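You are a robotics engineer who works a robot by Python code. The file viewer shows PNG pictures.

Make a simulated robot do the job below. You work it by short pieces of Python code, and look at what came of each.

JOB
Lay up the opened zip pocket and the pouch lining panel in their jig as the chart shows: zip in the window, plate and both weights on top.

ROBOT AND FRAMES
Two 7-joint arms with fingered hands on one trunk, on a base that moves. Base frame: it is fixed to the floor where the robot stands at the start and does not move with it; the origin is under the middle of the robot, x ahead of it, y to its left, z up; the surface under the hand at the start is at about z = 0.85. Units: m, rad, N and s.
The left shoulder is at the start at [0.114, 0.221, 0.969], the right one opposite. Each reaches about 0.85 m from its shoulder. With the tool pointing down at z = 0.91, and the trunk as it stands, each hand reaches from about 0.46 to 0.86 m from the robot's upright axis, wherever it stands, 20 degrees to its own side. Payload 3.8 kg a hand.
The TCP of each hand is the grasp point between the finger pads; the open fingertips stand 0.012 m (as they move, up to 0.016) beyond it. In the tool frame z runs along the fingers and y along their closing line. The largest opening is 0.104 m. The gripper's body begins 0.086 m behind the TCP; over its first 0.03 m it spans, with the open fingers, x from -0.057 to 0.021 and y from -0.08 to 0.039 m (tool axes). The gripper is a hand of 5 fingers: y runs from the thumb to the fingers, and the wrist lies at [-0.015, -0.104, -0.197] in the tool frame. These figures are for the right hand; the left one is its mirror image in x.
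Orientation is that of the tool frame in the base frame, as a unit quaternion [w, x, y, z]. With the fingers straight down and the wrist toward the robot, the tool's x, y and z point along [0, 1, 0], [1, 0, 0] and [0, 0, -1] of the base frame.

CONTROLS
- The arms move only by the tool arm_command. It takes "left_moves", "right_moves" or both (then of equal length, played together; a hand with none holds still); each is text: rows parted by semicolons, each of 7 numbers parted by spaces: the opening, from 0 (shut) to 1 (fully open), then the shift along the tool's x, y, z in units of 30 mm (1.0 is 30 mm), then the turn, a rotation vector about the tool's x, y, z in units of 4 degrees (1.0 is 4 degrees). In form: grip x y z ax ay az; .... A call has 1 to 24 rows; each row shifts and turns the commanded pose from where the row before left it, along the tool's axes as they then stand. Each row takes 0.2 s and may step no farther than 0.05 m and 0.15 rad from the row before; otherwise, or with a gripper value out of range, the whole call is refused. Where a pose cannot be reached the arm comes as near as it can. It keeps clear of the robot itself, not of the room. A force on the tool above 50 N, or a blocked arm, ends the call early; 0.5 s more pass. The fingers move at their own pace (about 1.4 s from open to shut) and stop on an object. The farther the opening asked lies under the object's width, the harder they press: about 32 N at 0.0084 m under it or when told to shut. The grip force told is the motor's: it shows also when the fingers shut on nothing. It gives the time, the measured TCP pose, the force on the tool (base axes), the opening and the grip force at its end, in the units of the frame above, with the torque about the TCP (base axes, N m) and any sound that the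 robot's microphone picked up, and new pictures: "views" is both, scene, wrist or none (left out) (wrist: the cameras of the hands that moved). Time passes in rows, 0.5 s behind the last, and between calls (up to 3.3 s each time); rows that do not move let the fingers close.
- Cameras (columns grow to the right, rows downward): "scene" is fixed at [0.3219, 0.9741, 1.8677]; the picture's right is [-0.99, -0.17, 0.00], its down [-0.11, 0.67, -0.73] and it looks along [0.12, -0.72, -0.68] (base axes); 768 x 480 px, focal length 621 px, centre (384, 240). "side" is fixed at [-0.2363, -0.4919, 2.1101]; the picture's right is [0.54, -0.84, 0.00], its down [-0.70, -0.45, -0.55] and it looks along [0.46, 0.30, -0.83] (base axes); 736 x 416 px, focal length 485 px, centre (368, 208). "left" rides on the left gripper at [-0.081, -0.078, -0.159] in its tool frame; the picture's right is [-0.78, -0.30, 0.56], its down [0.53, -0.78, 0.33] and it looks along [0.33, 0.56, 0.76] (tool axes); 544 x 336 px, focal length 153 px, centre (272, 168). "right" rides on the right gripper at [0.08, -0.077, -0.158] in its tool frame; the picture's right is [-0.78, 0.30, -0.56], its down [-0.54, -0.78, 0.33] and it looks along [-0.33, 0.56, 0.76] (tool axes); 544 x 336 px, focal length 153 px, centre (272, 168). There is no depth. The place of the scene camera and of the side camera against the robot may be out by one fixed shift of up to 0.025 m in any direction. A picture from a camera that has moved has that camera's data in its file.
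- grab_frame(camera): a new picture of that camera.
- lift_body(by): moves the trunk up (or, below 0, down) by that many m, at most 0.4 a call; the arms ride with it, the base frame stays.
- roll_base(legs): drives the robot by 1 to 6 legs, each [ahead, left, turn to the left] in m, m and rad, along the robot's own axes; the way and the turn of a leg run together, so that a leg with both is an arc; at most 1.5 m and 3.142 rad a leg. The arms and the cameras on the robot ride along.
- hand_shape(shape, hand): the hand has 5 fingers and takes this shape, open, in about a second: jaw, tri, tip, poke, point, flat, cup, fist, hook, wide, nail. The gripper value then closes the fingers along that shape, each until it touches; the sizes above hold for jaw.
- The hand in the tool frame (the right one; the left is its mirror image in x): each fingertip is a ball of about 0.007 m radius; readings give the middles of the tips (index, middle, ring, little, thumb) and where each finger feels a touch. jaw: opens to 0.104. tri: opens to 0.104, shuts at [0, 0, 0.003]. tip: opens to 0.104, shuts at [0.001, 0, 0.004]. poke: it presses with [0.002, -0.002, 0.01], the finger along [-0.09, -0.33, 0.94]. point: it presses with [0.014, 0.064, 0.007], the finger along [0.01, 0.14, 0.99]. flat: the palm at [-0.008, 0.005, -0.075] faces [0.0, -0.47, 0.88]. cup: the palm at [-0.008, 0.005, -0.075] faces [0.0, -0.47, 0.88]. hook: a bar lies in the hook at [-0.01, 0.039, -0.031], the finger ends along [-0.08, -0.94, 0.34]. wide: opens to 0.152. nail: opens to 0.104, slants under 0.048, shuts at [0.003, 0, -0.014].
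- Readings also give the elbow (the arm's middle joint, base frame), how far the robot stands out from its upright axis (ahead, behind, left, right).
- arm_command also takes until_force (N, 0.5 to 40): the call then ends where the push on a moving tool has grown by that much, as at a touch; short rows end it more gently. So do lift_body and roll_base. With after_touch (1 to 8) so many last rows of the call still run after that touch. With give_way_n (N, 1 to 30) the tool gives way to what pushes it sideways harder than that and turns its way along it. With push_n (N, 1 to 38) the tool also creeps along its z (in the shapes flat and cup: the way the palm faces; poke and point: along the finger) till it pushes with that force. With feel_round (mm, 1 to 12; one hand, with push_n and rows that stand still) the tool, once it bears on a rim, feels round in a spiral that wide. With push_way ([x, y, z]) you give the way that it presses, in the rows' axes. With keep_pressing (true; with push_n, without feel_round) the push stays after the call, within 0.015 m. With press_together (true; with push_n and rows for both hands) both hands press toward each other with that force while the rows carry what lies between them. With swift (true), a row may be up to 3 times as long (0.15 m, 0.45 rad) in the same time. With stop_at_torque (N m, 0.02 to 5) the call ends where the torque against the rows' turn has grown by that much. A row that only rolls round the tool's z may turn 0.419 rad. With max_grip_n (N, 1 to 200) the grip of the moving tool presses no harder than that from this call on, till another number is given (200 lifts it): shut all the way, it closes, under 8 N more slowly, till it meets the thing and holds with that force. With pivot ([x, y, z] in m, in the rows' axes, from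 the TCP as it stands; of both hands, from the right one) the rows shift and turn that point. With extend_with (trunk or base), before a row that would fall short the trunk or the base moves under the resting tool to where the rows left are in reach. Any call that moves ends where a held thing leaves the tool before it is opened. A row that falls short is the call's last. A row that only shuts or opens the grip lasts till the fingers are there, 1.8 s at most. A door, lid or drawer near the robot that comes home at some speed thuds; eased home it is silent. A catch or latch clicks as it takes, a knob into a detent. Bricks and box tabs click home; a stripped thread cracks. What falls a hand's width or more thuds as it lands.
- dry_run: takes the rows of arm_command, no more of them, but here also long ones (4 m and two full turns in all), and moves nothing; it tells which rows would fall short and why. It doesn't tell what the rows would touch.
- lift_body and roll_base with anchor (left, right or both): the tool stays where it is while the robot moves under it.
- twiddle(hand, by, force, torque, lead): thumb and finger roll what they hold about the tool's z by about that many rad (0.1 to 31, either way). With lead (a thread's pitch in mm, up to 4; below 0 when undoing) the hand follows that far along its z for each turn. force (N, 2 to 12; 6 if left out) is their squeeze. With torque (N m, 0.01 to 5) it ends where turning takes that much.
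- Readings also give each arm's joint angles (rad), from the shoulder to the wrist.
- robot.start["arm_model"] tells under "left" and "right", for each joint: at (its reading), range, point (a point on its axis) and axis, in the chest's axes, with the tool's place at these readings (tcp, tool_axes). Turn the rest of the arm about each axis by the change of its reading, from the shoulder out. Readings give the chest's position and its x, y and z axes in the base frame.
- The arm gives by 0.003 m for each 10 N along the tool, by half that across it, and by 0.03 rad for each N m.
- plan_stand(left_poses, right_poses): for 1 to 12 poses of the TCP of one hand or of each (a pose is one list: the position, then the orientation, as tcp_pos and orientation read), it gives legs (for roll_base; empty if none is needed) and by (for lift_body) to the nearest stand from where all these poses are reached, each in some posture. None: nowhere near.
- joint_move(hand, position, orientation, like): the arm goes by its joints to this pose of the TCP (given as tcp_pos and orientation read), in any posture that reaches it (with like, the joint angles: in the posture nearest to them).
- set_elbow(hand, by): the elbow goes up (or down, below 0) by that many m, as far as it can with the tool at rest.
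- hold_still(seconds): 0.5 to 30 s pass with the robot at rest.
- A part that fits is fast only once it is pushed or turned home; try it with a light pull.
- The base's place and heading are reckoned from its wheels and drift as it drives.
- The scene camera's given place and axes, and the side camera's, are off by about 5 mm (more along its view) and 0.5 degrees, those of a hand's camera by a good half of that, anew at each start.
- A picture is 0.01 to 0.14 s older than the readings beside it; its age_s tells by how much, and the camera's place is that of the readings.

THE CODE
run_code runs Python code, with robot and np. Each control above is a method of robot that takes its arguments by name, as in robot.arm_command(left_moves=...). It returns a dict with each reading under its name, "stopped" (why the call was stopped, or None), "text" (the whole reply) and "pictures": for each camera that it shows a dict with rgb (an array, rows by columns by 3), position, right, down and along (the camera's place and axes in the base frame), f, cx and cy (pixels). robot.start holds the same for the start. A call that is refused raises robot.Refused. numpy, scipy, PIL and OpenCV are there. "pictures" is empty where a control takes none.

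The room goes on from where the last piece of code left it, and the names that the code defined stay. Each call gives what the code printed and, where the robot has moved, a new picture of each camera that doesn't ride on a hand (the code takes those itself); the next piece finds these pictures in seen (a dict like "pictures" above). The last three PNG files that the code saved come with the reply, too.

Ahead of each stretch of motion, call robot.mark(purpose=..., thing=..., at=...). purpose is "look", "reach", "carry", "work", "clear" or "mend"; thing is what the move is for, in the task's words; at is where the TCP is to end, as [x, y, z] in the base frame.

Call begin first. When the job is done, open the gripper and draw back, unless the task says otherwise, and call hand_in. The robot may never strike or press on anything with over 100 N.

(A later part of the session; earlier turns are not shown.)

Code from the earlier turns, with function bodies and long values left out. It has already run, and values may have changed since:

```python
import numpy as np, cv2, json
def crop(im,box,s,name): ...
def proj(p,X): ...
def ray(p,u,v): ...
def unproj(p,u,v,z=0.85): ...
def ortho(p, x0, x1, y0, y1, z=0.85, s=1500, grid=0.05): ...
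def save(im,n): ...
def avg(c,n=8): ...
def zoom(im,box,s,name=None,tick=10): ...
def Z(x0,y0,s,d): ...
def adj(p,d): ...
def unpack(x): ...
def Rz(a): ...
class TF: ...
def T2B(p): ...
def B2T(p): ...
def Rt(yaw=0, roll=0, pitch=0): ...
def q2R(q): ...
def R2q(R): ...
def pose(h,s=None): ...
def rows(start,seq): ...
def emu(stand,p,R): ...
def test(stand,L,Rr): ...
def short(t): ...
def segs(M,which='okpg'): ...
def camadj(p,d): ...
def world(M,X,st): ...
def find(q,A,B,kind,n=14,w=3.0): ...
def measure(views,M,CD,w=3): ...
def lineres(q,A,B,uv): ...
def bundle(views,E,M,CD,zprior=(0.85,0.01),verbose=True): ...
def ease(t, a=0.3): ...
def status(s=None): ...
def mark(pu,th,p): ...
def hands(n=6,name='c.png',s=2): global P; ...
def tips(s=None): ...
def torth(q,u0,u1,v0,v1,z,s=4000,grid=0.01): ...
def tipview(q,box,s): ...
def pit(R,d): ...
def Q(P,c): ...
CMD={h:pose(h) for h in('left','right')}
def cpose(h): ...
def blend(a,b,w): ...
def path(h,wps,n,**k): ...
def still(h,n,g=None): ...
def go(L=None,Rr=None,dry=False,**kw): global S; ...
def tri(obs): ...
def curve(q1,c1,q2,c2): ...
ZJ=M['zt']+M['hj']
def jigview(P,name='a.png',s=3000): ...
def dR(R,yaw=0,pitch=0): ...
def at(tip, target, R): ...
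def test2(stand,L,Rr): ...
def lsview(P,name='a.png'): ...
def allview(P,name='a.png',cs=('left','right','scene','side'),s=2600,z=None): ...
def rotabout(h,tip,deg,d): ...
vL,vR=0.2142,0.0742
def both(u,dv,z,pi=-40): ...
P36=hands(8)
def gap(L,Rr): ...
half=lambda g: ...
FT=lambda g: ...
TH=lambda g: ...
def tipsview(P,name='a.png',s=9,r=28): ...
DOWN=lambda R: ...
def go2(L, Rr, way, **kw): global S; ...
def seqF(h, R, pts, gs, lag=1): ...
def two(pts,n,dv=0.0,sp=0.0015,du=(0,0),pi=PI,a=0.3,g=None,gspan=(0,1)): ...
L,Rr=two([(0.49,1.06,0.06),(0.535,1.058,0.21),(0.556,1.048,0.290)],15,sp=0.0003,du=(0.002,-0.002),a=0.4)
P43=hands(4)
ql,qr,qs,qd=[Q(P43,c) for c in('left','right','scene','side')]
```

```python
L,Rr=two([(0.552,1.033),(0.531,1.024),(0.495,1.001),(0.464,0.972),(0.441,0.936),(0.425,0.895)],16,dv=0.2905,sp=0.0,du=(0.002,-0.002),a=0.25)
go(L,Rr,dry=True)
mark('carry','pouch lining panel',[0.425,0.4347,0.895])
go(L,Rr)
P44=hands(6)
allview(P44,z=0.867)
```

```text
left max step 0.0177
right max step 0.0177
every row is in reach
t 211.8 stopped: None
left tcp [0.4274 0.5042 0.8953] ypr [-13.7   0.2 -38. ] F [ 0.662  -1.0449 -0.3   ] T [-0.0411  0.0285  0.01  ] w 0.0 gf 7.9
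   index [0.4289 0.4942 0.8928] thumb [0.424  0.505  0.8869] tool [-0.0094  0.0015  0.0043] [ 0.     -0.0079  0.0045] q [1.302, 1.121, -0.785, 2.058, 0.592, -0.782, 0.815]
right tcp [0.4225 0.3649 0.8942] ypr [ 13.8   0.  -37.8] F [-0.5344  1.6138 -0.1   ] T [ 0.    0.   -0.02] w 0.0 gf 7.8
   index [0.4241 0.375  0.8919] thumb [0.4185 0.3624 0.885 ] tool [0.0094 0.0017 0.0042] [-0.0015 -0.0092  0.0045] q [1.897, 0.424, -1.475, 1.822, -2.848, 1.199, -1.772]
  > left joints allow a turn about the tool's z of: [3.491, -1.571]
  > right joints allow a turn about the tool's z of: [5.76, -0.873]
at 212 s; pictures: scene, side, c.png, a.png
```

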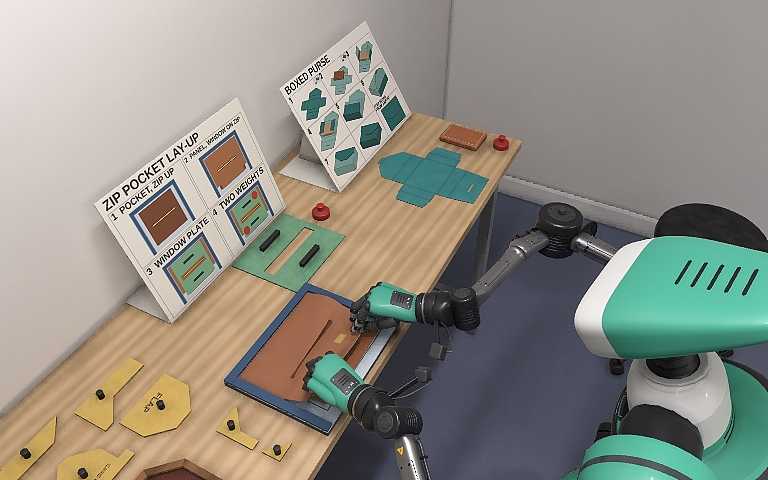

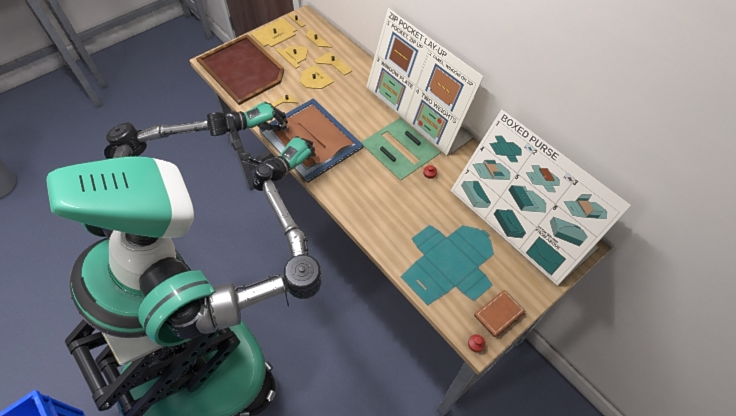

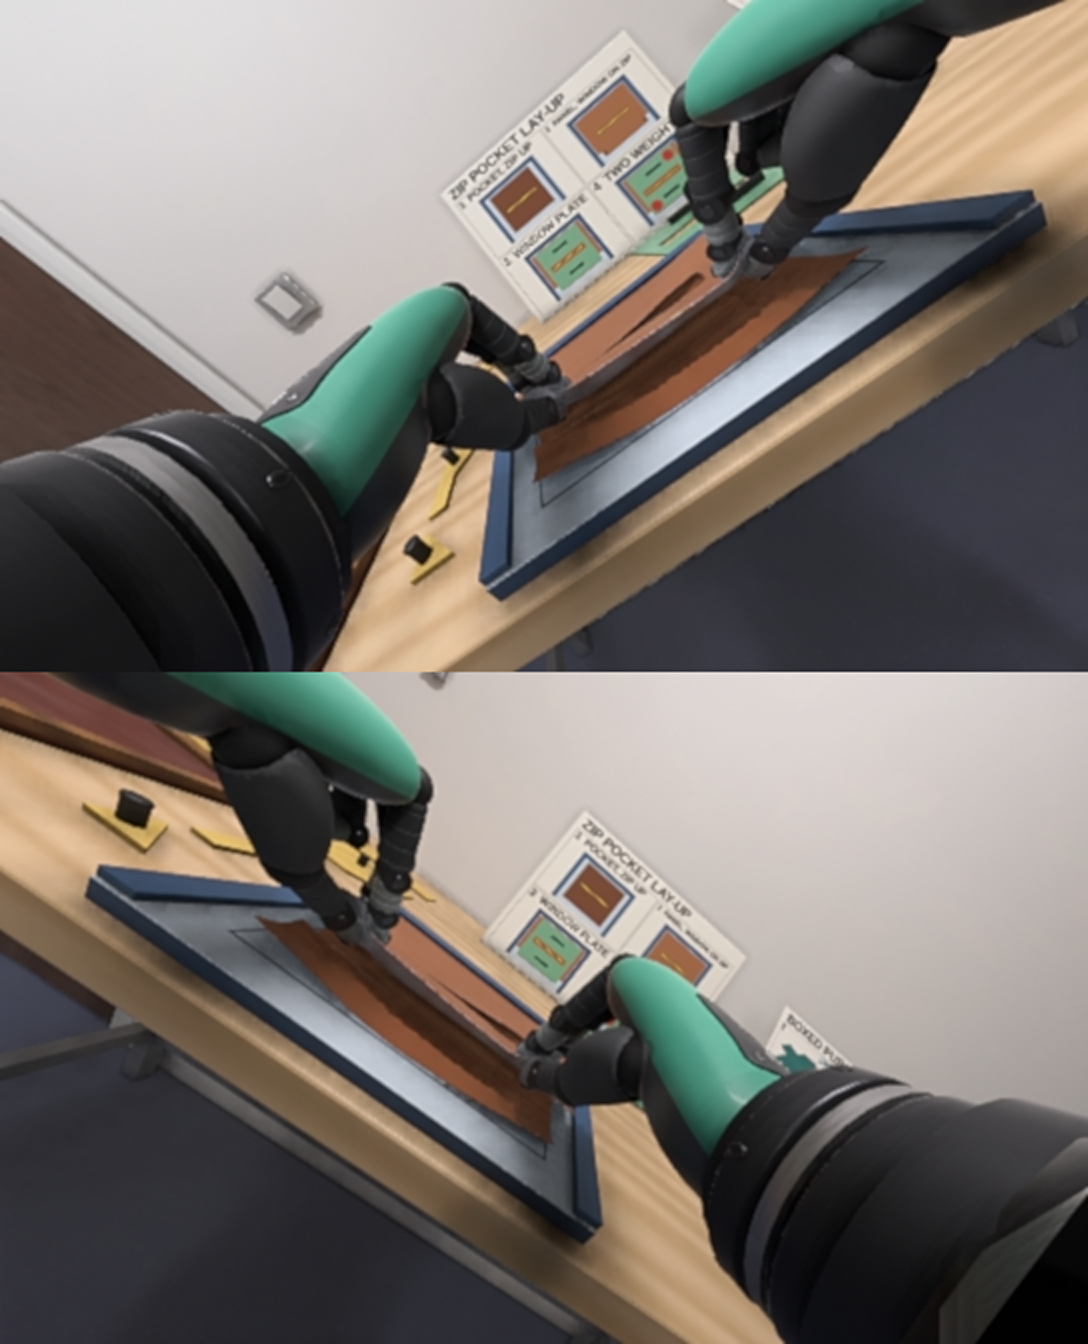

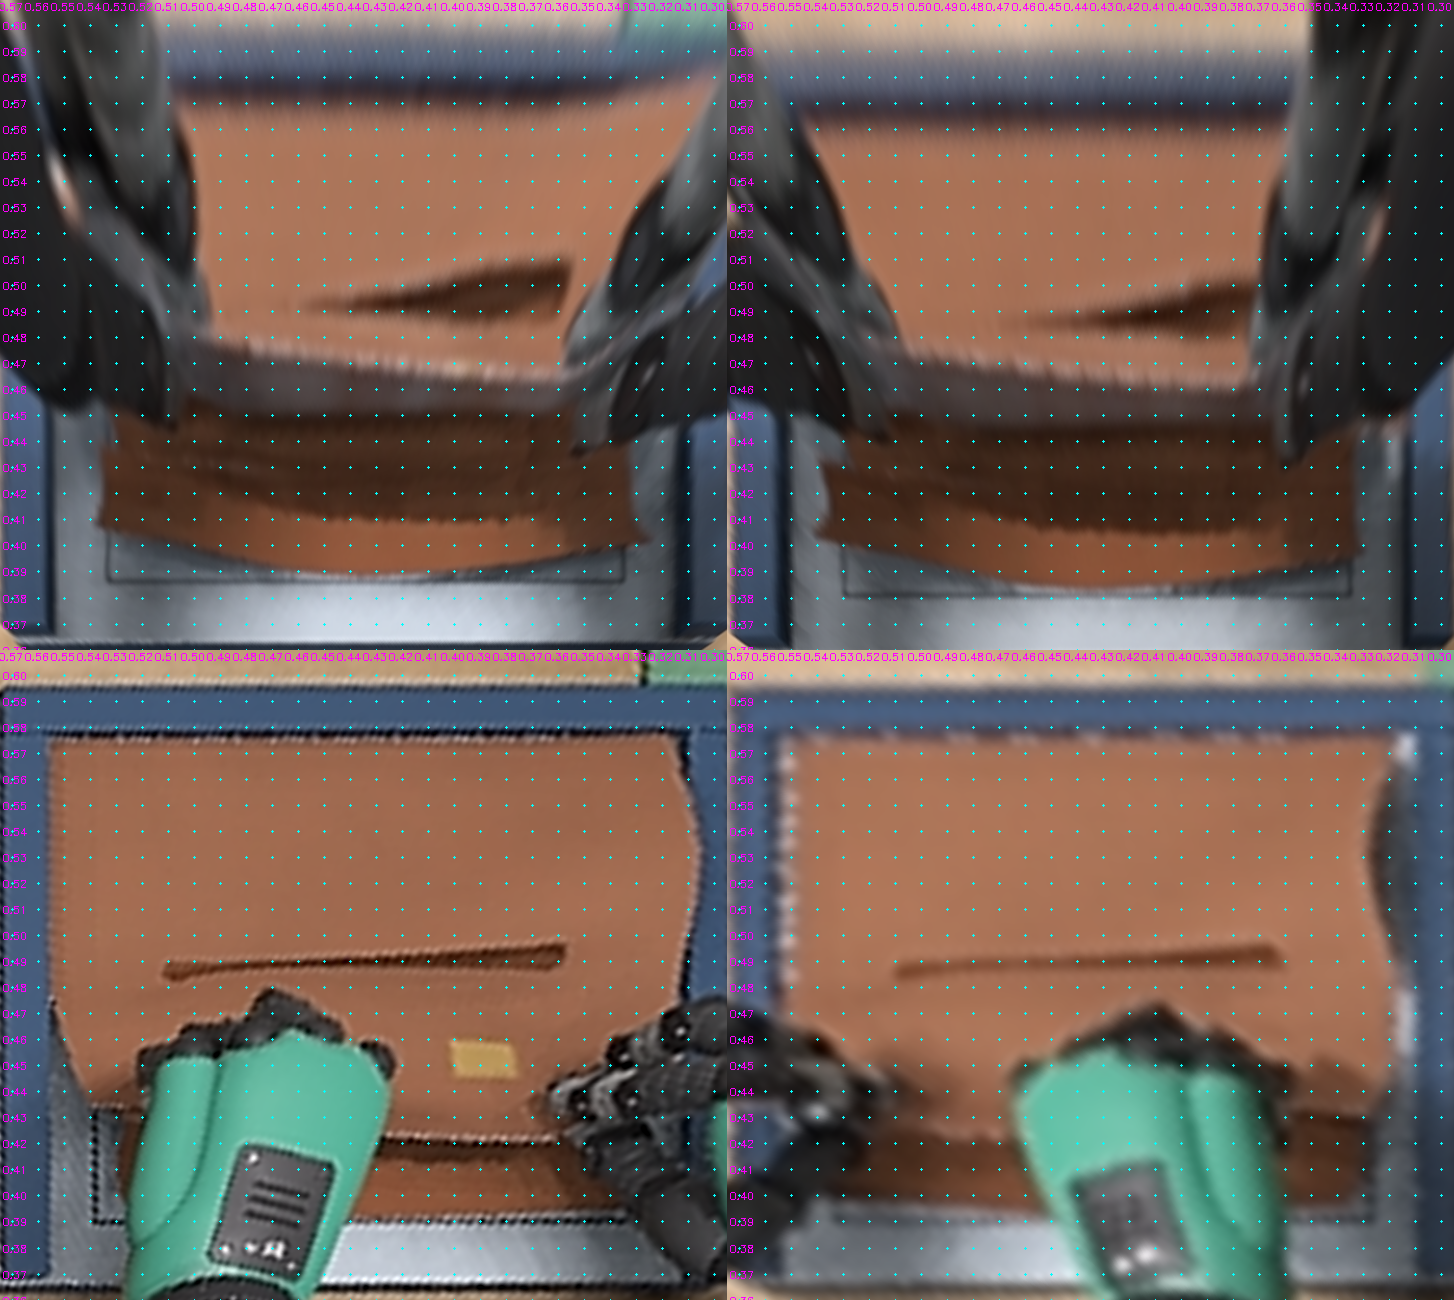

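```python
L,Rr=two([(0.4145,0.8865)],5,dv=0.2905,sp=-0.0003,du=(0.0015,-0.0015))
mark('carry','pouch lining panel',[0.4145,0.4347,0.8865])
go(L,Rr)
P45=hands(6)
allview(P45,z=0.867)
```

```text
t 213.3 stopped: None
left tcp [0.4148 0.5052 0.8859] ypr [-13.7   0.2 -38. ] F [-0.0013 -0.6325  0.5   ] T [-0.0031  0.0095  0.03  ] w 0.0 gf 8.6
   index [0.4163 0.4952 0.8834] thumb [0.4115 0.506  0.8775] tool [-0.0094  0.0015  0.0043] [ 0.     -0.0079  0.0045] q [1.26, 1.154, -0.777, 2.1, 0.559, -0.771, 0.857]
right tcp [0.4135 0.3655 0.8859] ypr [ 13.9  -0.  -37.8] F [-0.2823  1.1706 -1.    ] T [-0.0033 -0.0538  0.    ] w 0.0 gf 7.7
   index [0.415  0.3756 0.8836] thumb [0.4095 0.363  0.8767] tool [0.0094 0.0017 0.0042] [-0.0015 -0.0092  0.0045] q [1.902, 0.435, -1.503, 1.855, -2.862, 1.215, -1.738]
  > left joints allow a turn about the tool's z of: [0.349, -1.571]
  > right joints allow a turn about the tool's z of: [5.76, -1.047]
at 213 s; pictures: scene, side, c.png, a.png
```

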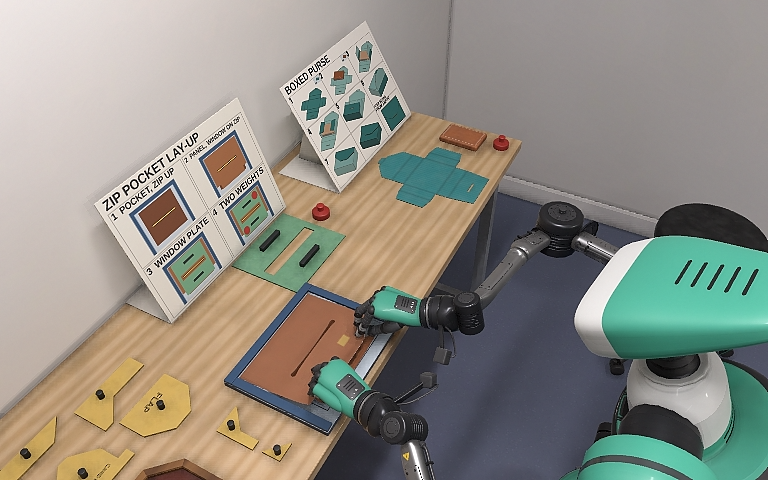

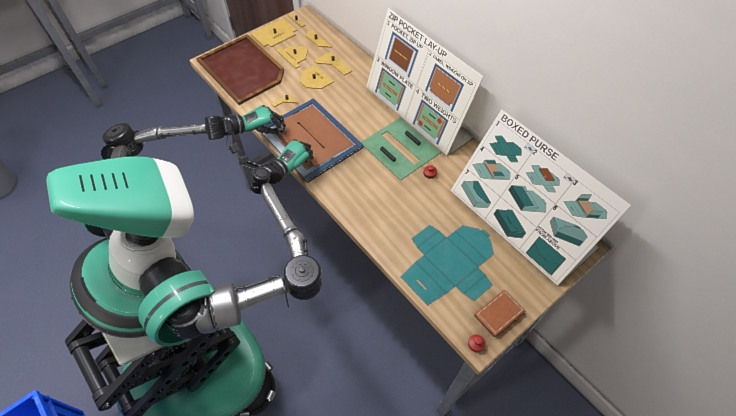

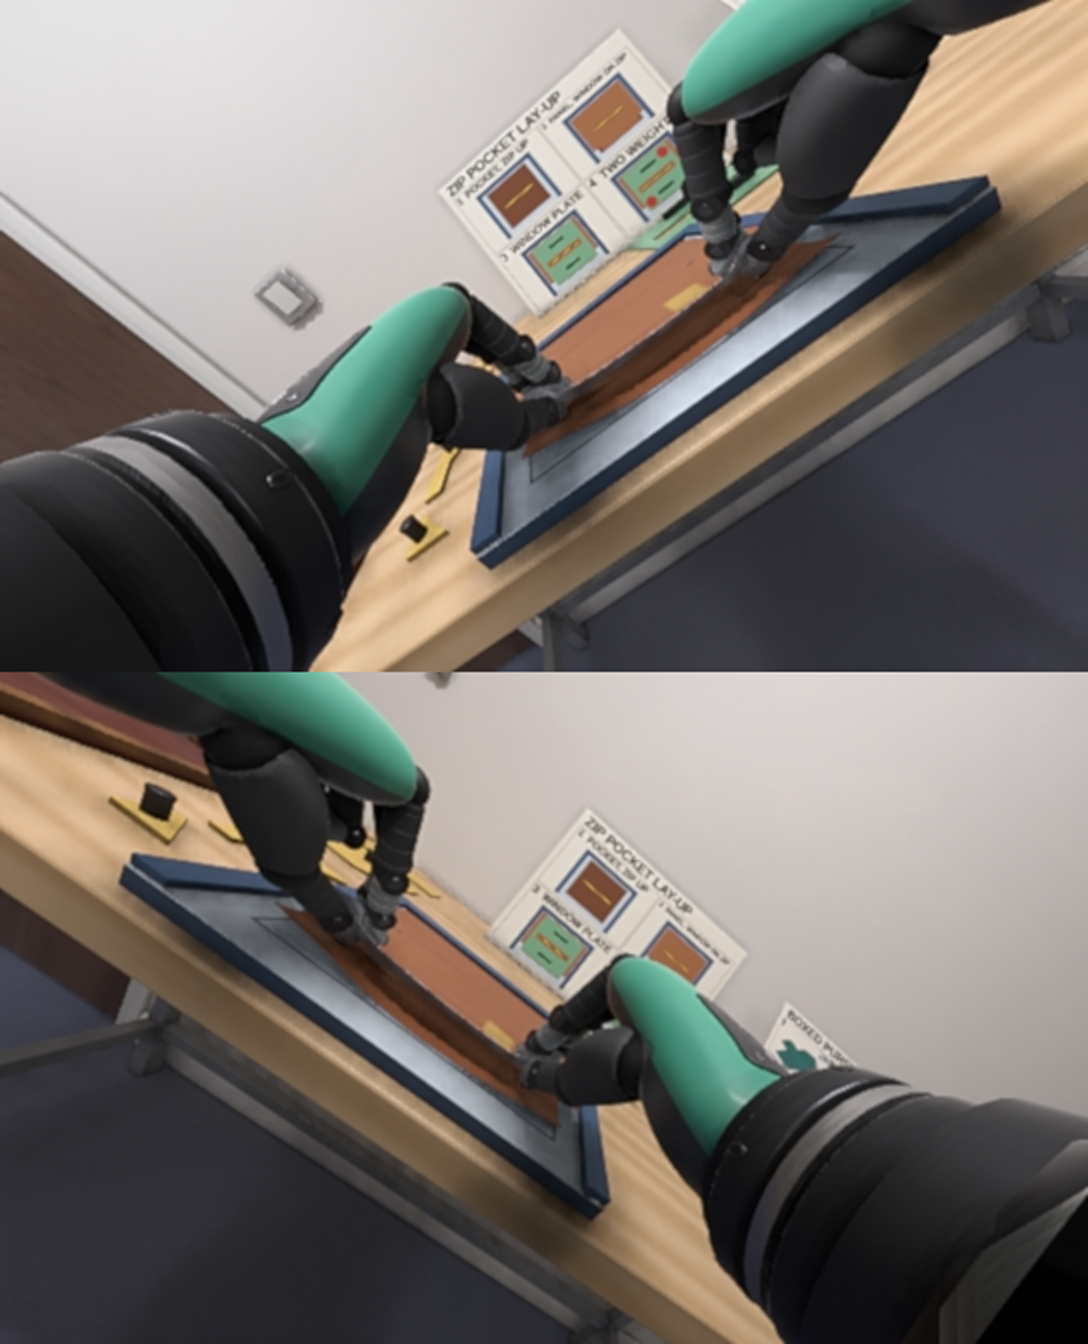

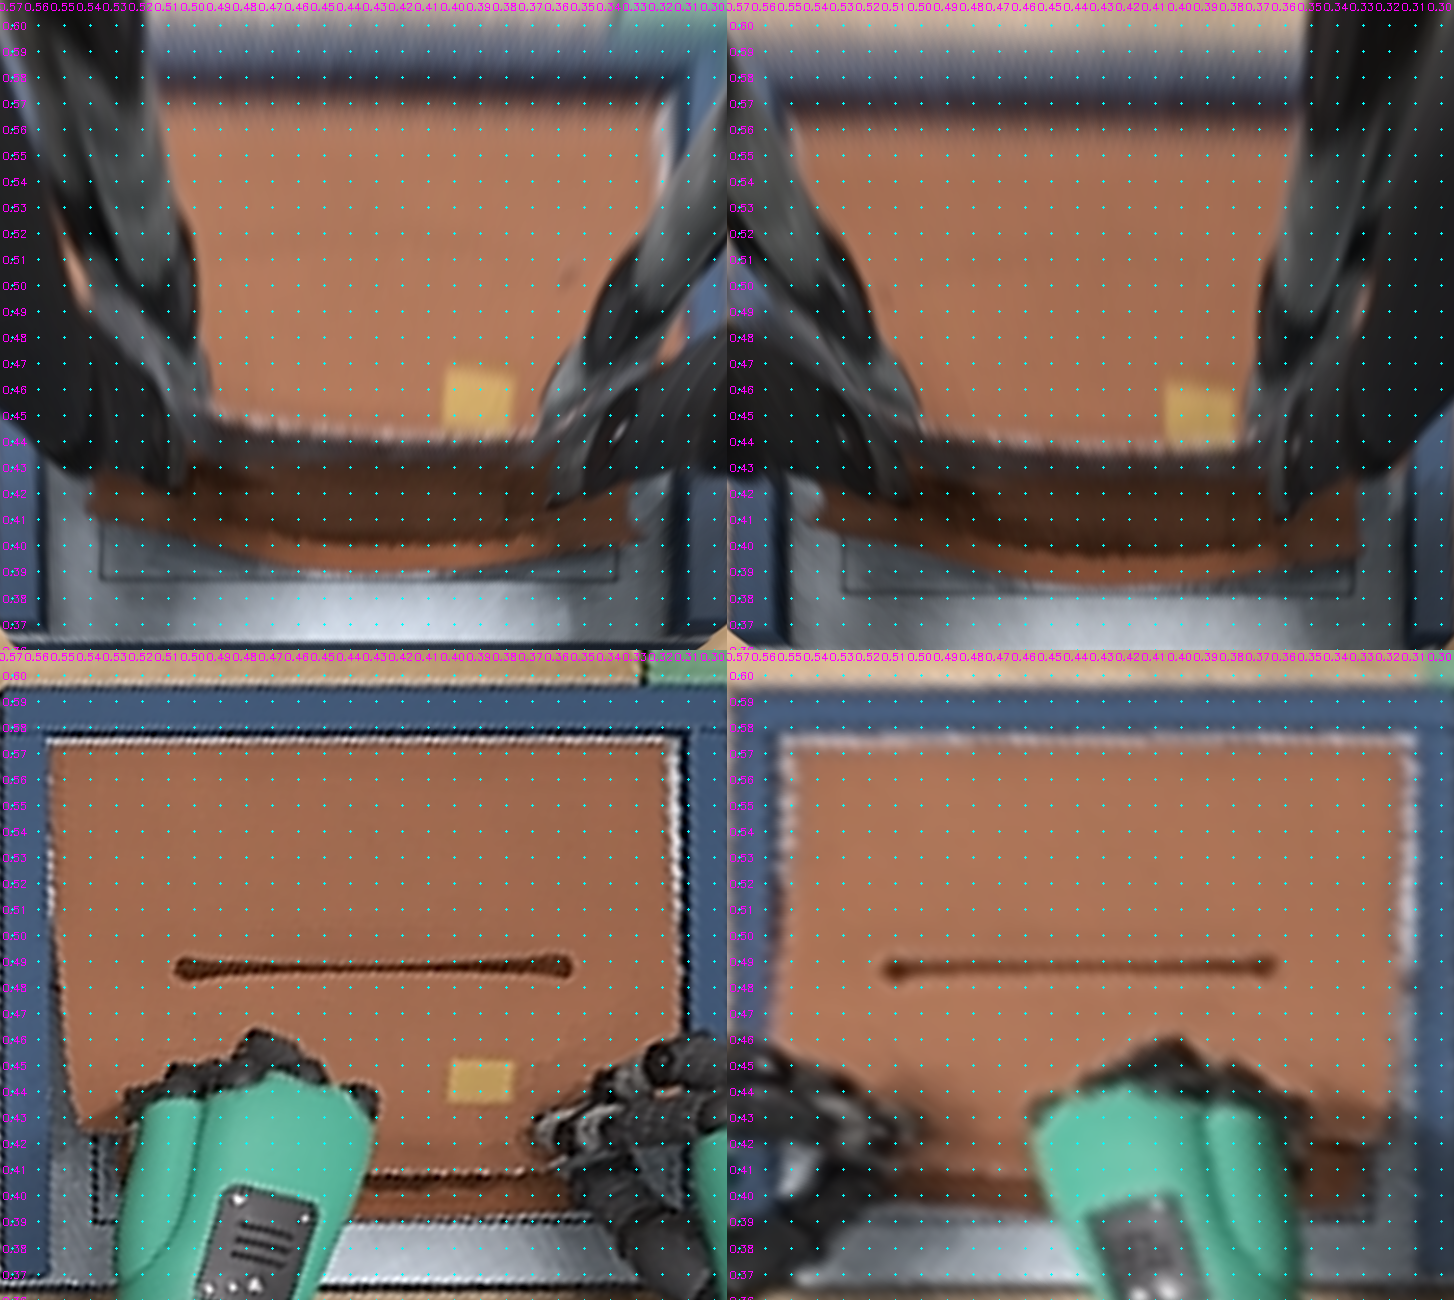

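```python
L,Rr=two([(0.4103,0.8850)],3,dv=0.2895,sp=-0.0005,du=(0.0015,-0.0015))
mark('carry','pouch lining panel',[0.4103,0.434,0.885])
go(L,Rr)
P46=hands(8)
def winview(P,name='a.png',z=0.870,cs=('scene','side'),s=5000):
    save(np.vstack([torth(Q(P,c),0.44,0.595,0.295,0.575,z,s) for c in cs]),name)
winview(P46)
```

```text
t 214.2 stopped: None
left tcp [0.4115 0.505  0.8859] ypr [-14.1   0.1 -38. ] F [-0.2546 -0.8217  0.9   ] T [ 0.0063 -0.019  -0.03  ] w 0.0 gf 7.9
   index [0.413  0.4949 0.8834] thumb [0.4082 0.5058 0.8775] tool [-0.0094  0.0015  0.0043] [ 0.     -0.0079  0.0045] q [1.25, 1.168, -0.773, 2.114, 0.56, -0.763, 0.86]
right tcp [0.4097 0.3658 0.884 ] ypr [ 13.8  -0.1 -37.9] F [-0.1251  0.696   0.5   ] T [ 0.0221 -0.0032  0.01  ] w 0.0 gf 7.4
   index [0.4113 0.3759 0.8817] thumb [0.4057 0.3633 0.8748] tool [0.0094 0.0017 0.0042] [-0.0015 -0.0092  0.0045] q [1.915, 0.44, -1.522, 1.873, -2.861, 1.223, -1.717]
  > left joints allow a turn about the tool's z of: [0.349, -2.269]
  > right joints allow a turn about the tool's z of: [5.585, -1.047]
at 214 s; pictures: scene, side, c.png, a.png
```

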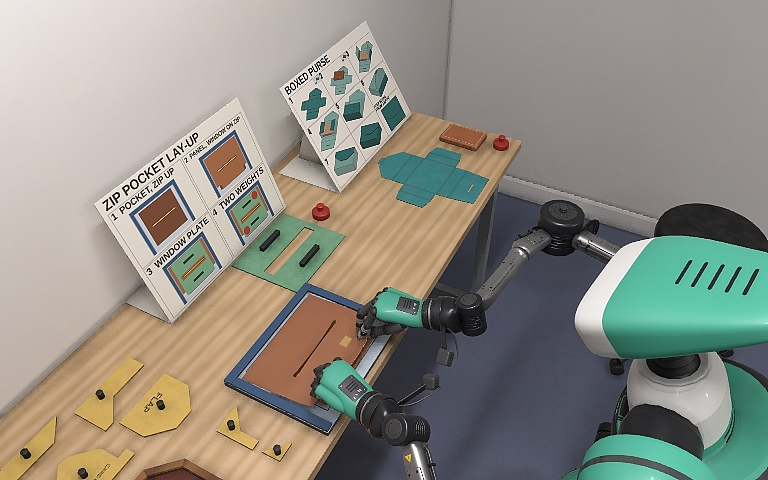

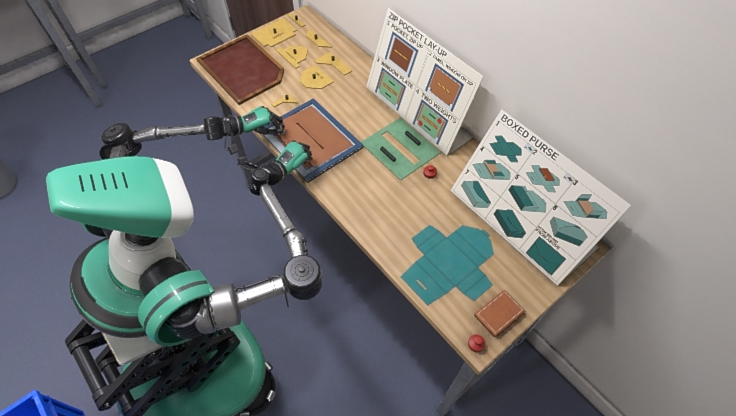

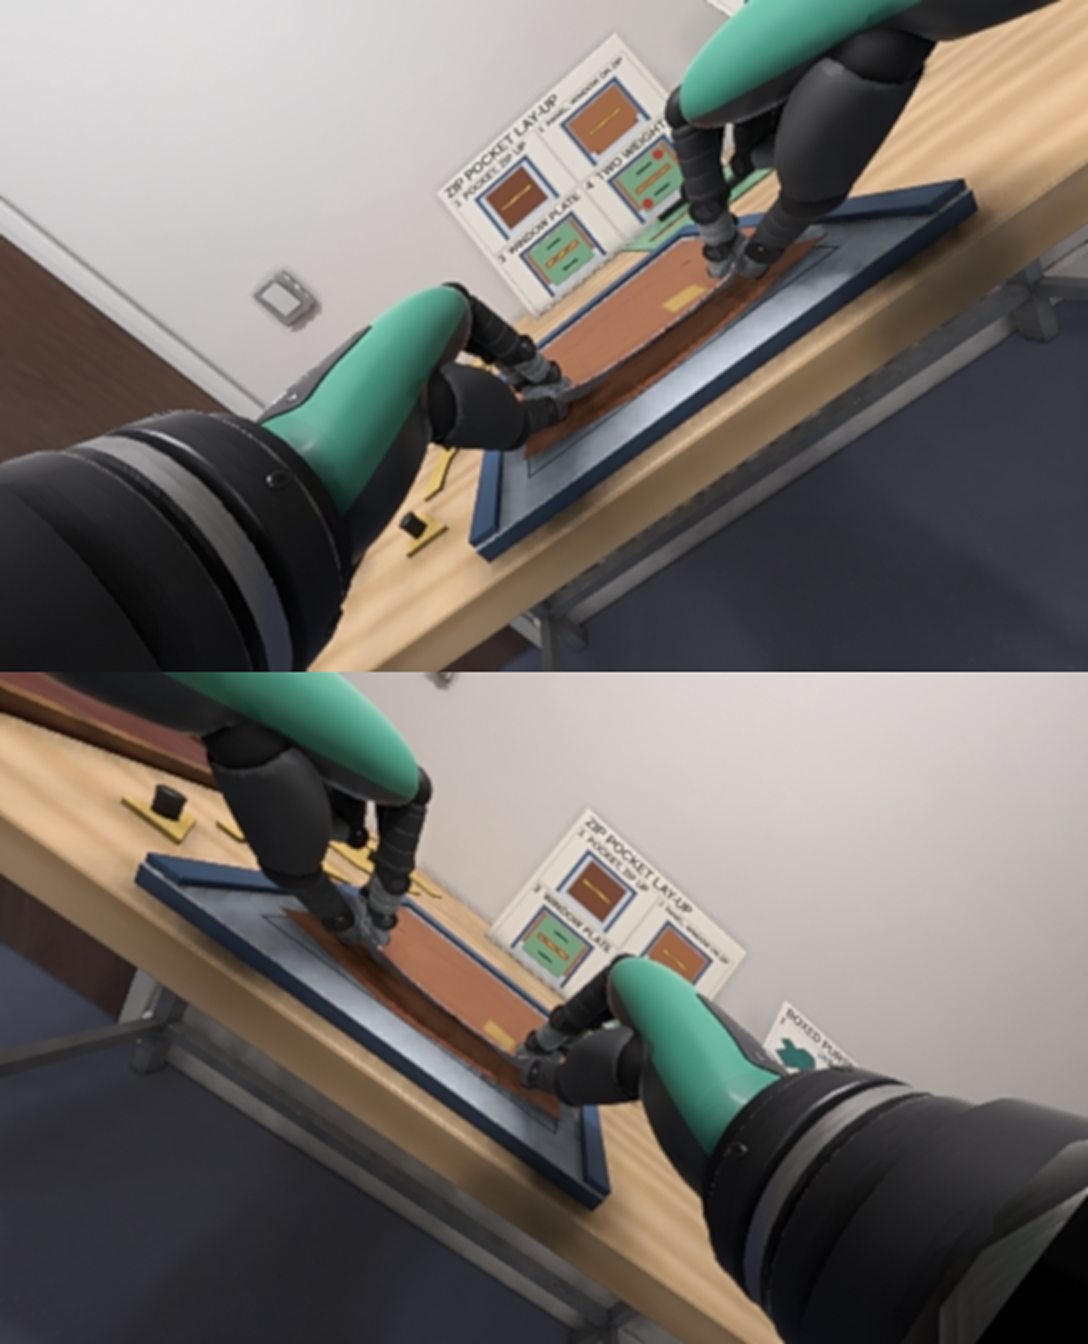

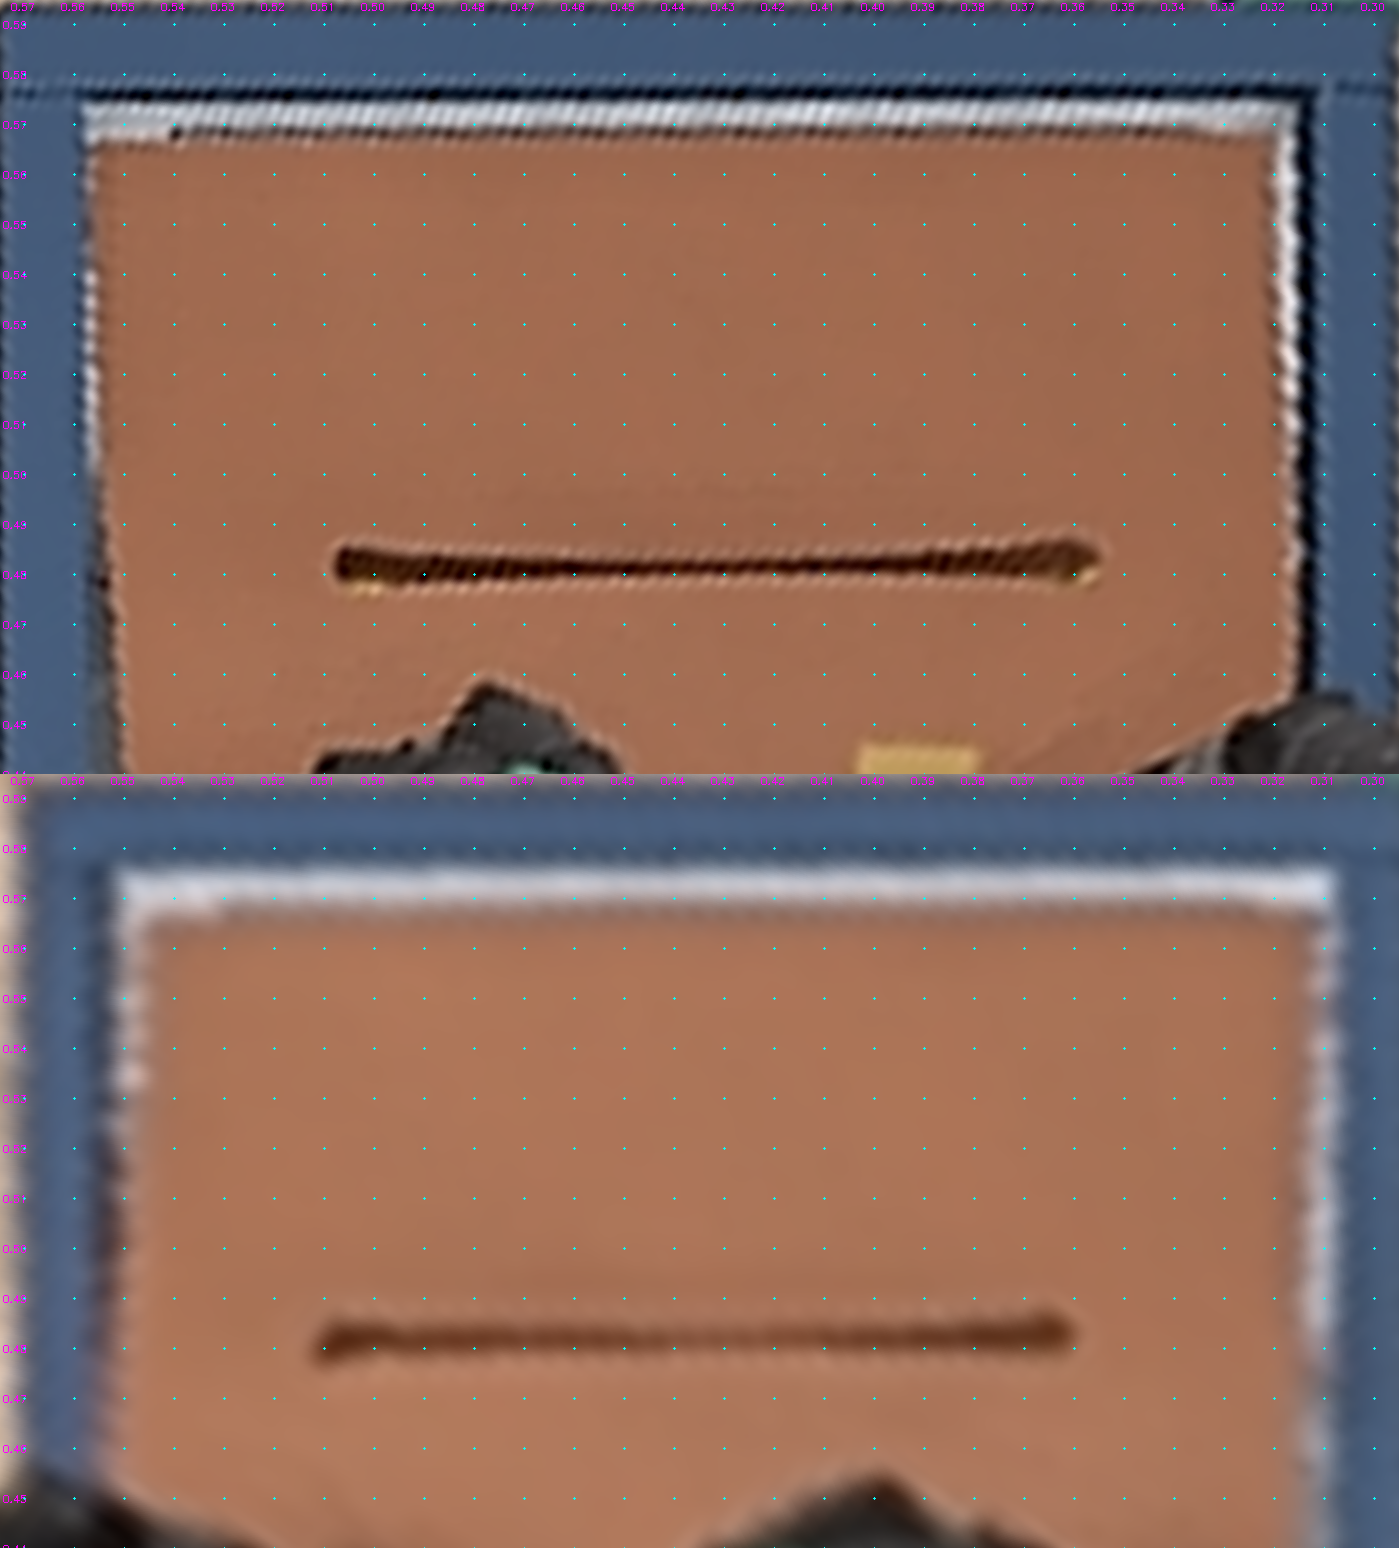

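```python
I=[]
for Pk in (P44,P45,P46):
    I.append(np.hstack([torth(Q(Pk,c),0.375,0.425,0.31,0.555,ZJ,3200) for c in('left','right')]))
for Pk in (P43,P45,P46):
    I.append(np.hstack([torth(Q(Pk,c),0.375,0.425,0.31,0.555,ZJ,3200) for c in('scene','side')]))
save(np.vstack(I),'a.png')
def bright(im,g=0.6): return (255*(im/255.)**g).astype(np.uint8)
save(np.vstack([bright(torth(Q(Pk,c),0.46,0.505,0.335,0.53,0.870,7500)) for c in('scene','side') for Pk in(P36,P46)]),'b.png')
```

```text
at 214 s; pictures: a.png, b.png
```

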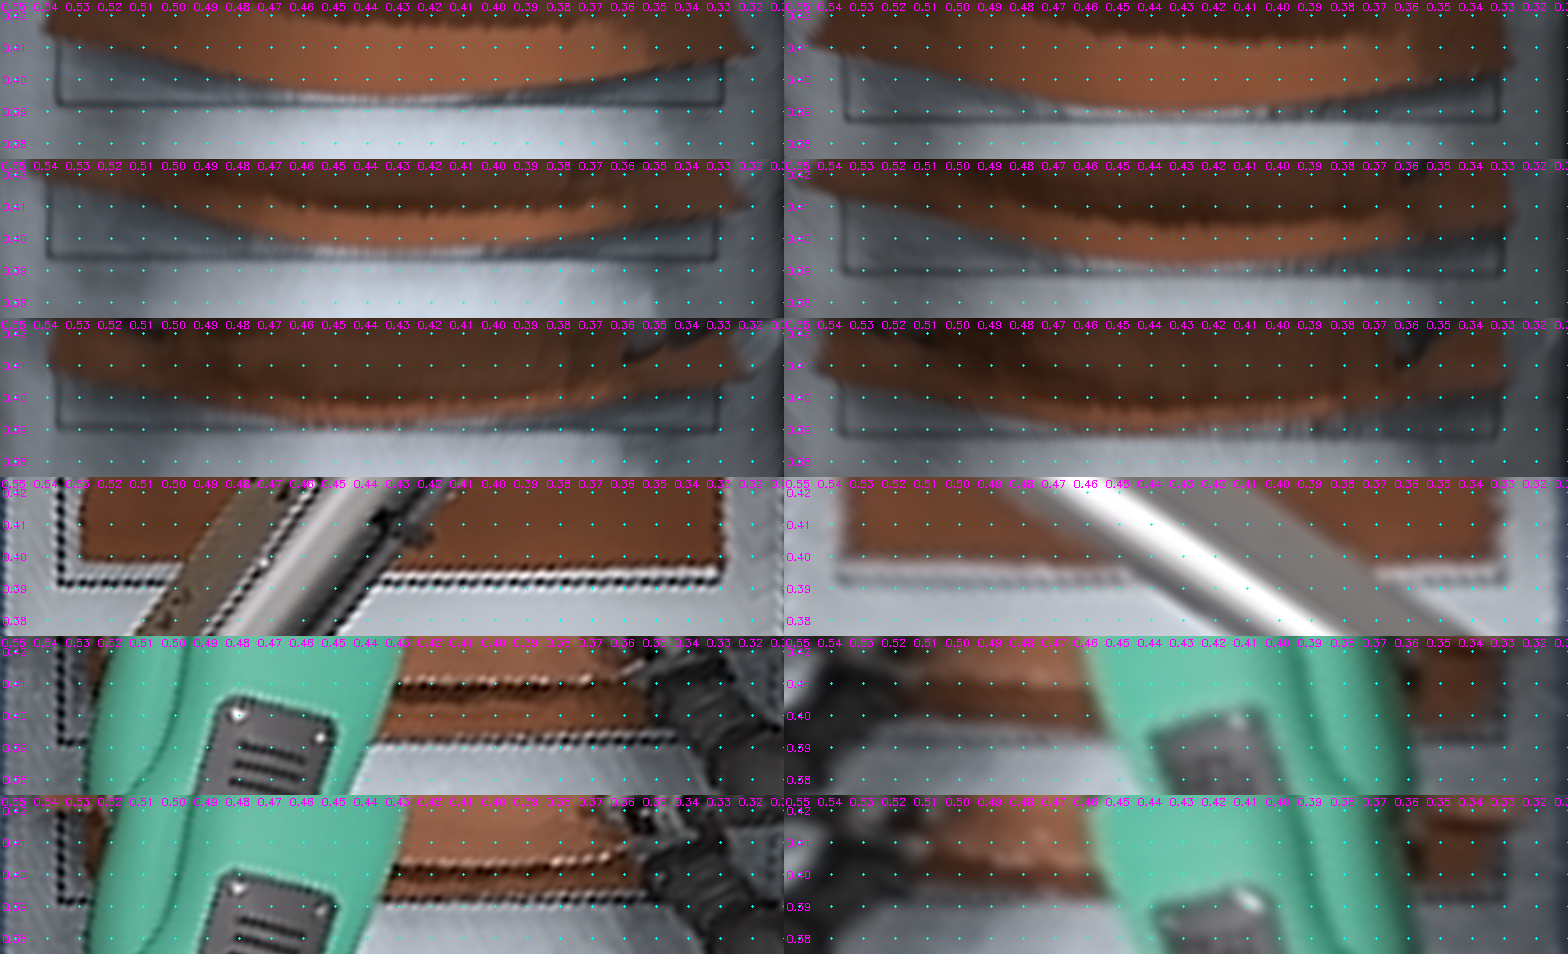

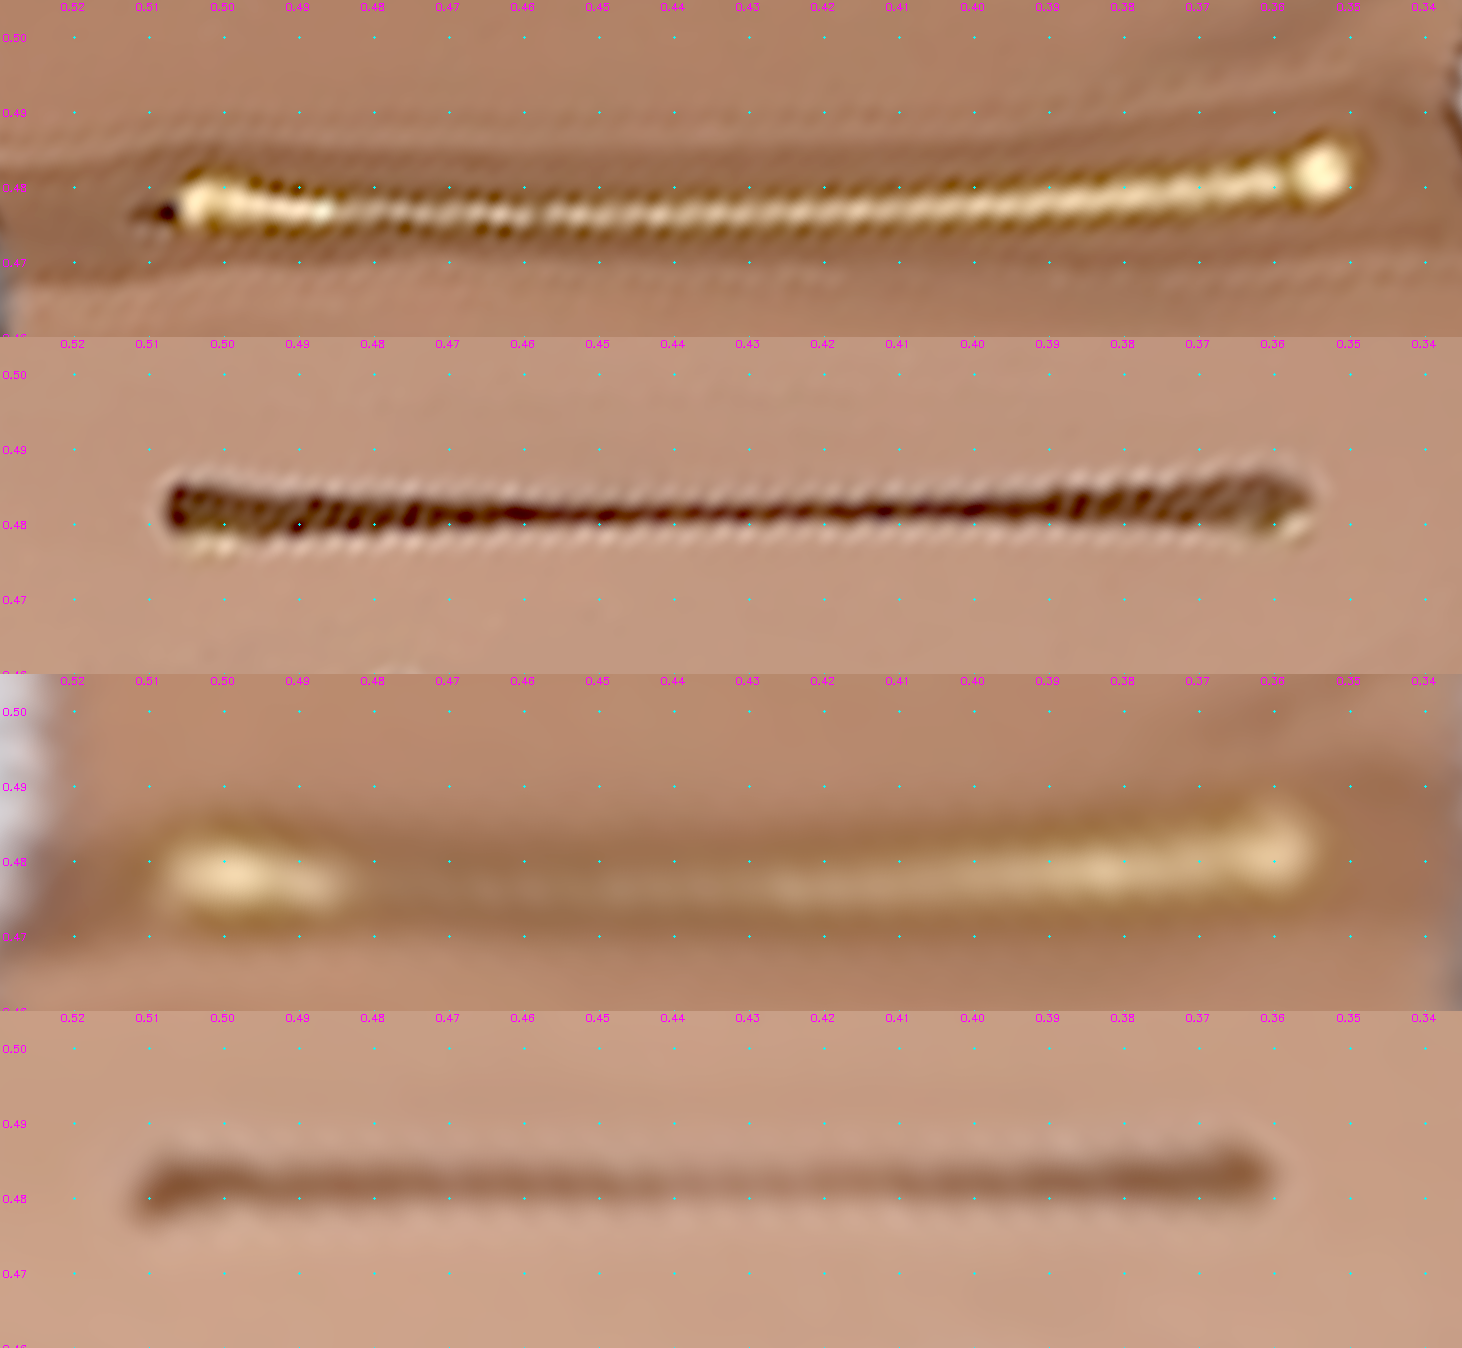

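```python
out={}
gq=[0,0,0,0,0.05,0.10,0.15,0.20,0.20]
for h in('left','right'):
    p0=B2T(CMD[h][0]); R=CMD[h][1]
    dv=np.array([.0012,.0024,.0024,.0024,.0024,.0024,.0024,.0024,.0024])
    dz=np.array([0,0,0,.0017,.0034,.005,.0064,.0064,.0064])
    du=np.array([0,0,0,.001,.002,.003,.004,.004,.004])
    out[h]=[(g,T2B(p0+[a,-b,c]),R) for g,a,b,c in zip(gq,du,dv,dz)]
mark('carry','pouch lining panel',[0.4103,0.432,0.885])
go(out['left'],out['right'])
P47=hands(8)
winview(P47)
```

```text
t 216.6 stopped: None
left tcp [0.4155 0.5007 0.8902] ypr [-14.1   0.2 -37.9] F [0.0006 0.3162 0.3   ] T [-0.0285 -0.0094  0.    ] w 0.0202 gf 0.1
   index [0.43   0.4888 0.8978] thumb [0.4037 0.5035 0.8765] tool [-0.008   0.0181  0.0044] [-0.0002 -0.018   0.0034] q [1.271, 1.143, -0.775, 2.1, 0.574, -0.778, 0.841]
right tcp [0.4134 0.3628 0.8921] ypr [ 13.7  -0.  -37.9] F [ 0.1257 -0.3797  0.    ] T [-0.0127 -0.0253  0.    ] w 0.0217 gf 0.0
   index [0.4277 0.3757 0.9002] thumb [0.4014 0.36   0.8781] tool [0.0091 0.0184 0.004 ] [ 0.0001 -0.0183  0.0035] q [1.925, 0.443, -1.513, 1.864, -2.841, 1.213, -1.731]
  > left_mean force: [0.09, -0.24, -0.13]
  > right_mean force: [-0.16, 0.08, -0.23]
  > left joints allow a turn about the tool's z of: [3.491, -2.269]
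  > right joints allow a turn about the tool's z of: [5.76, -1.047]
at 217 s; pictures: scene, side, c.png, a.png
```

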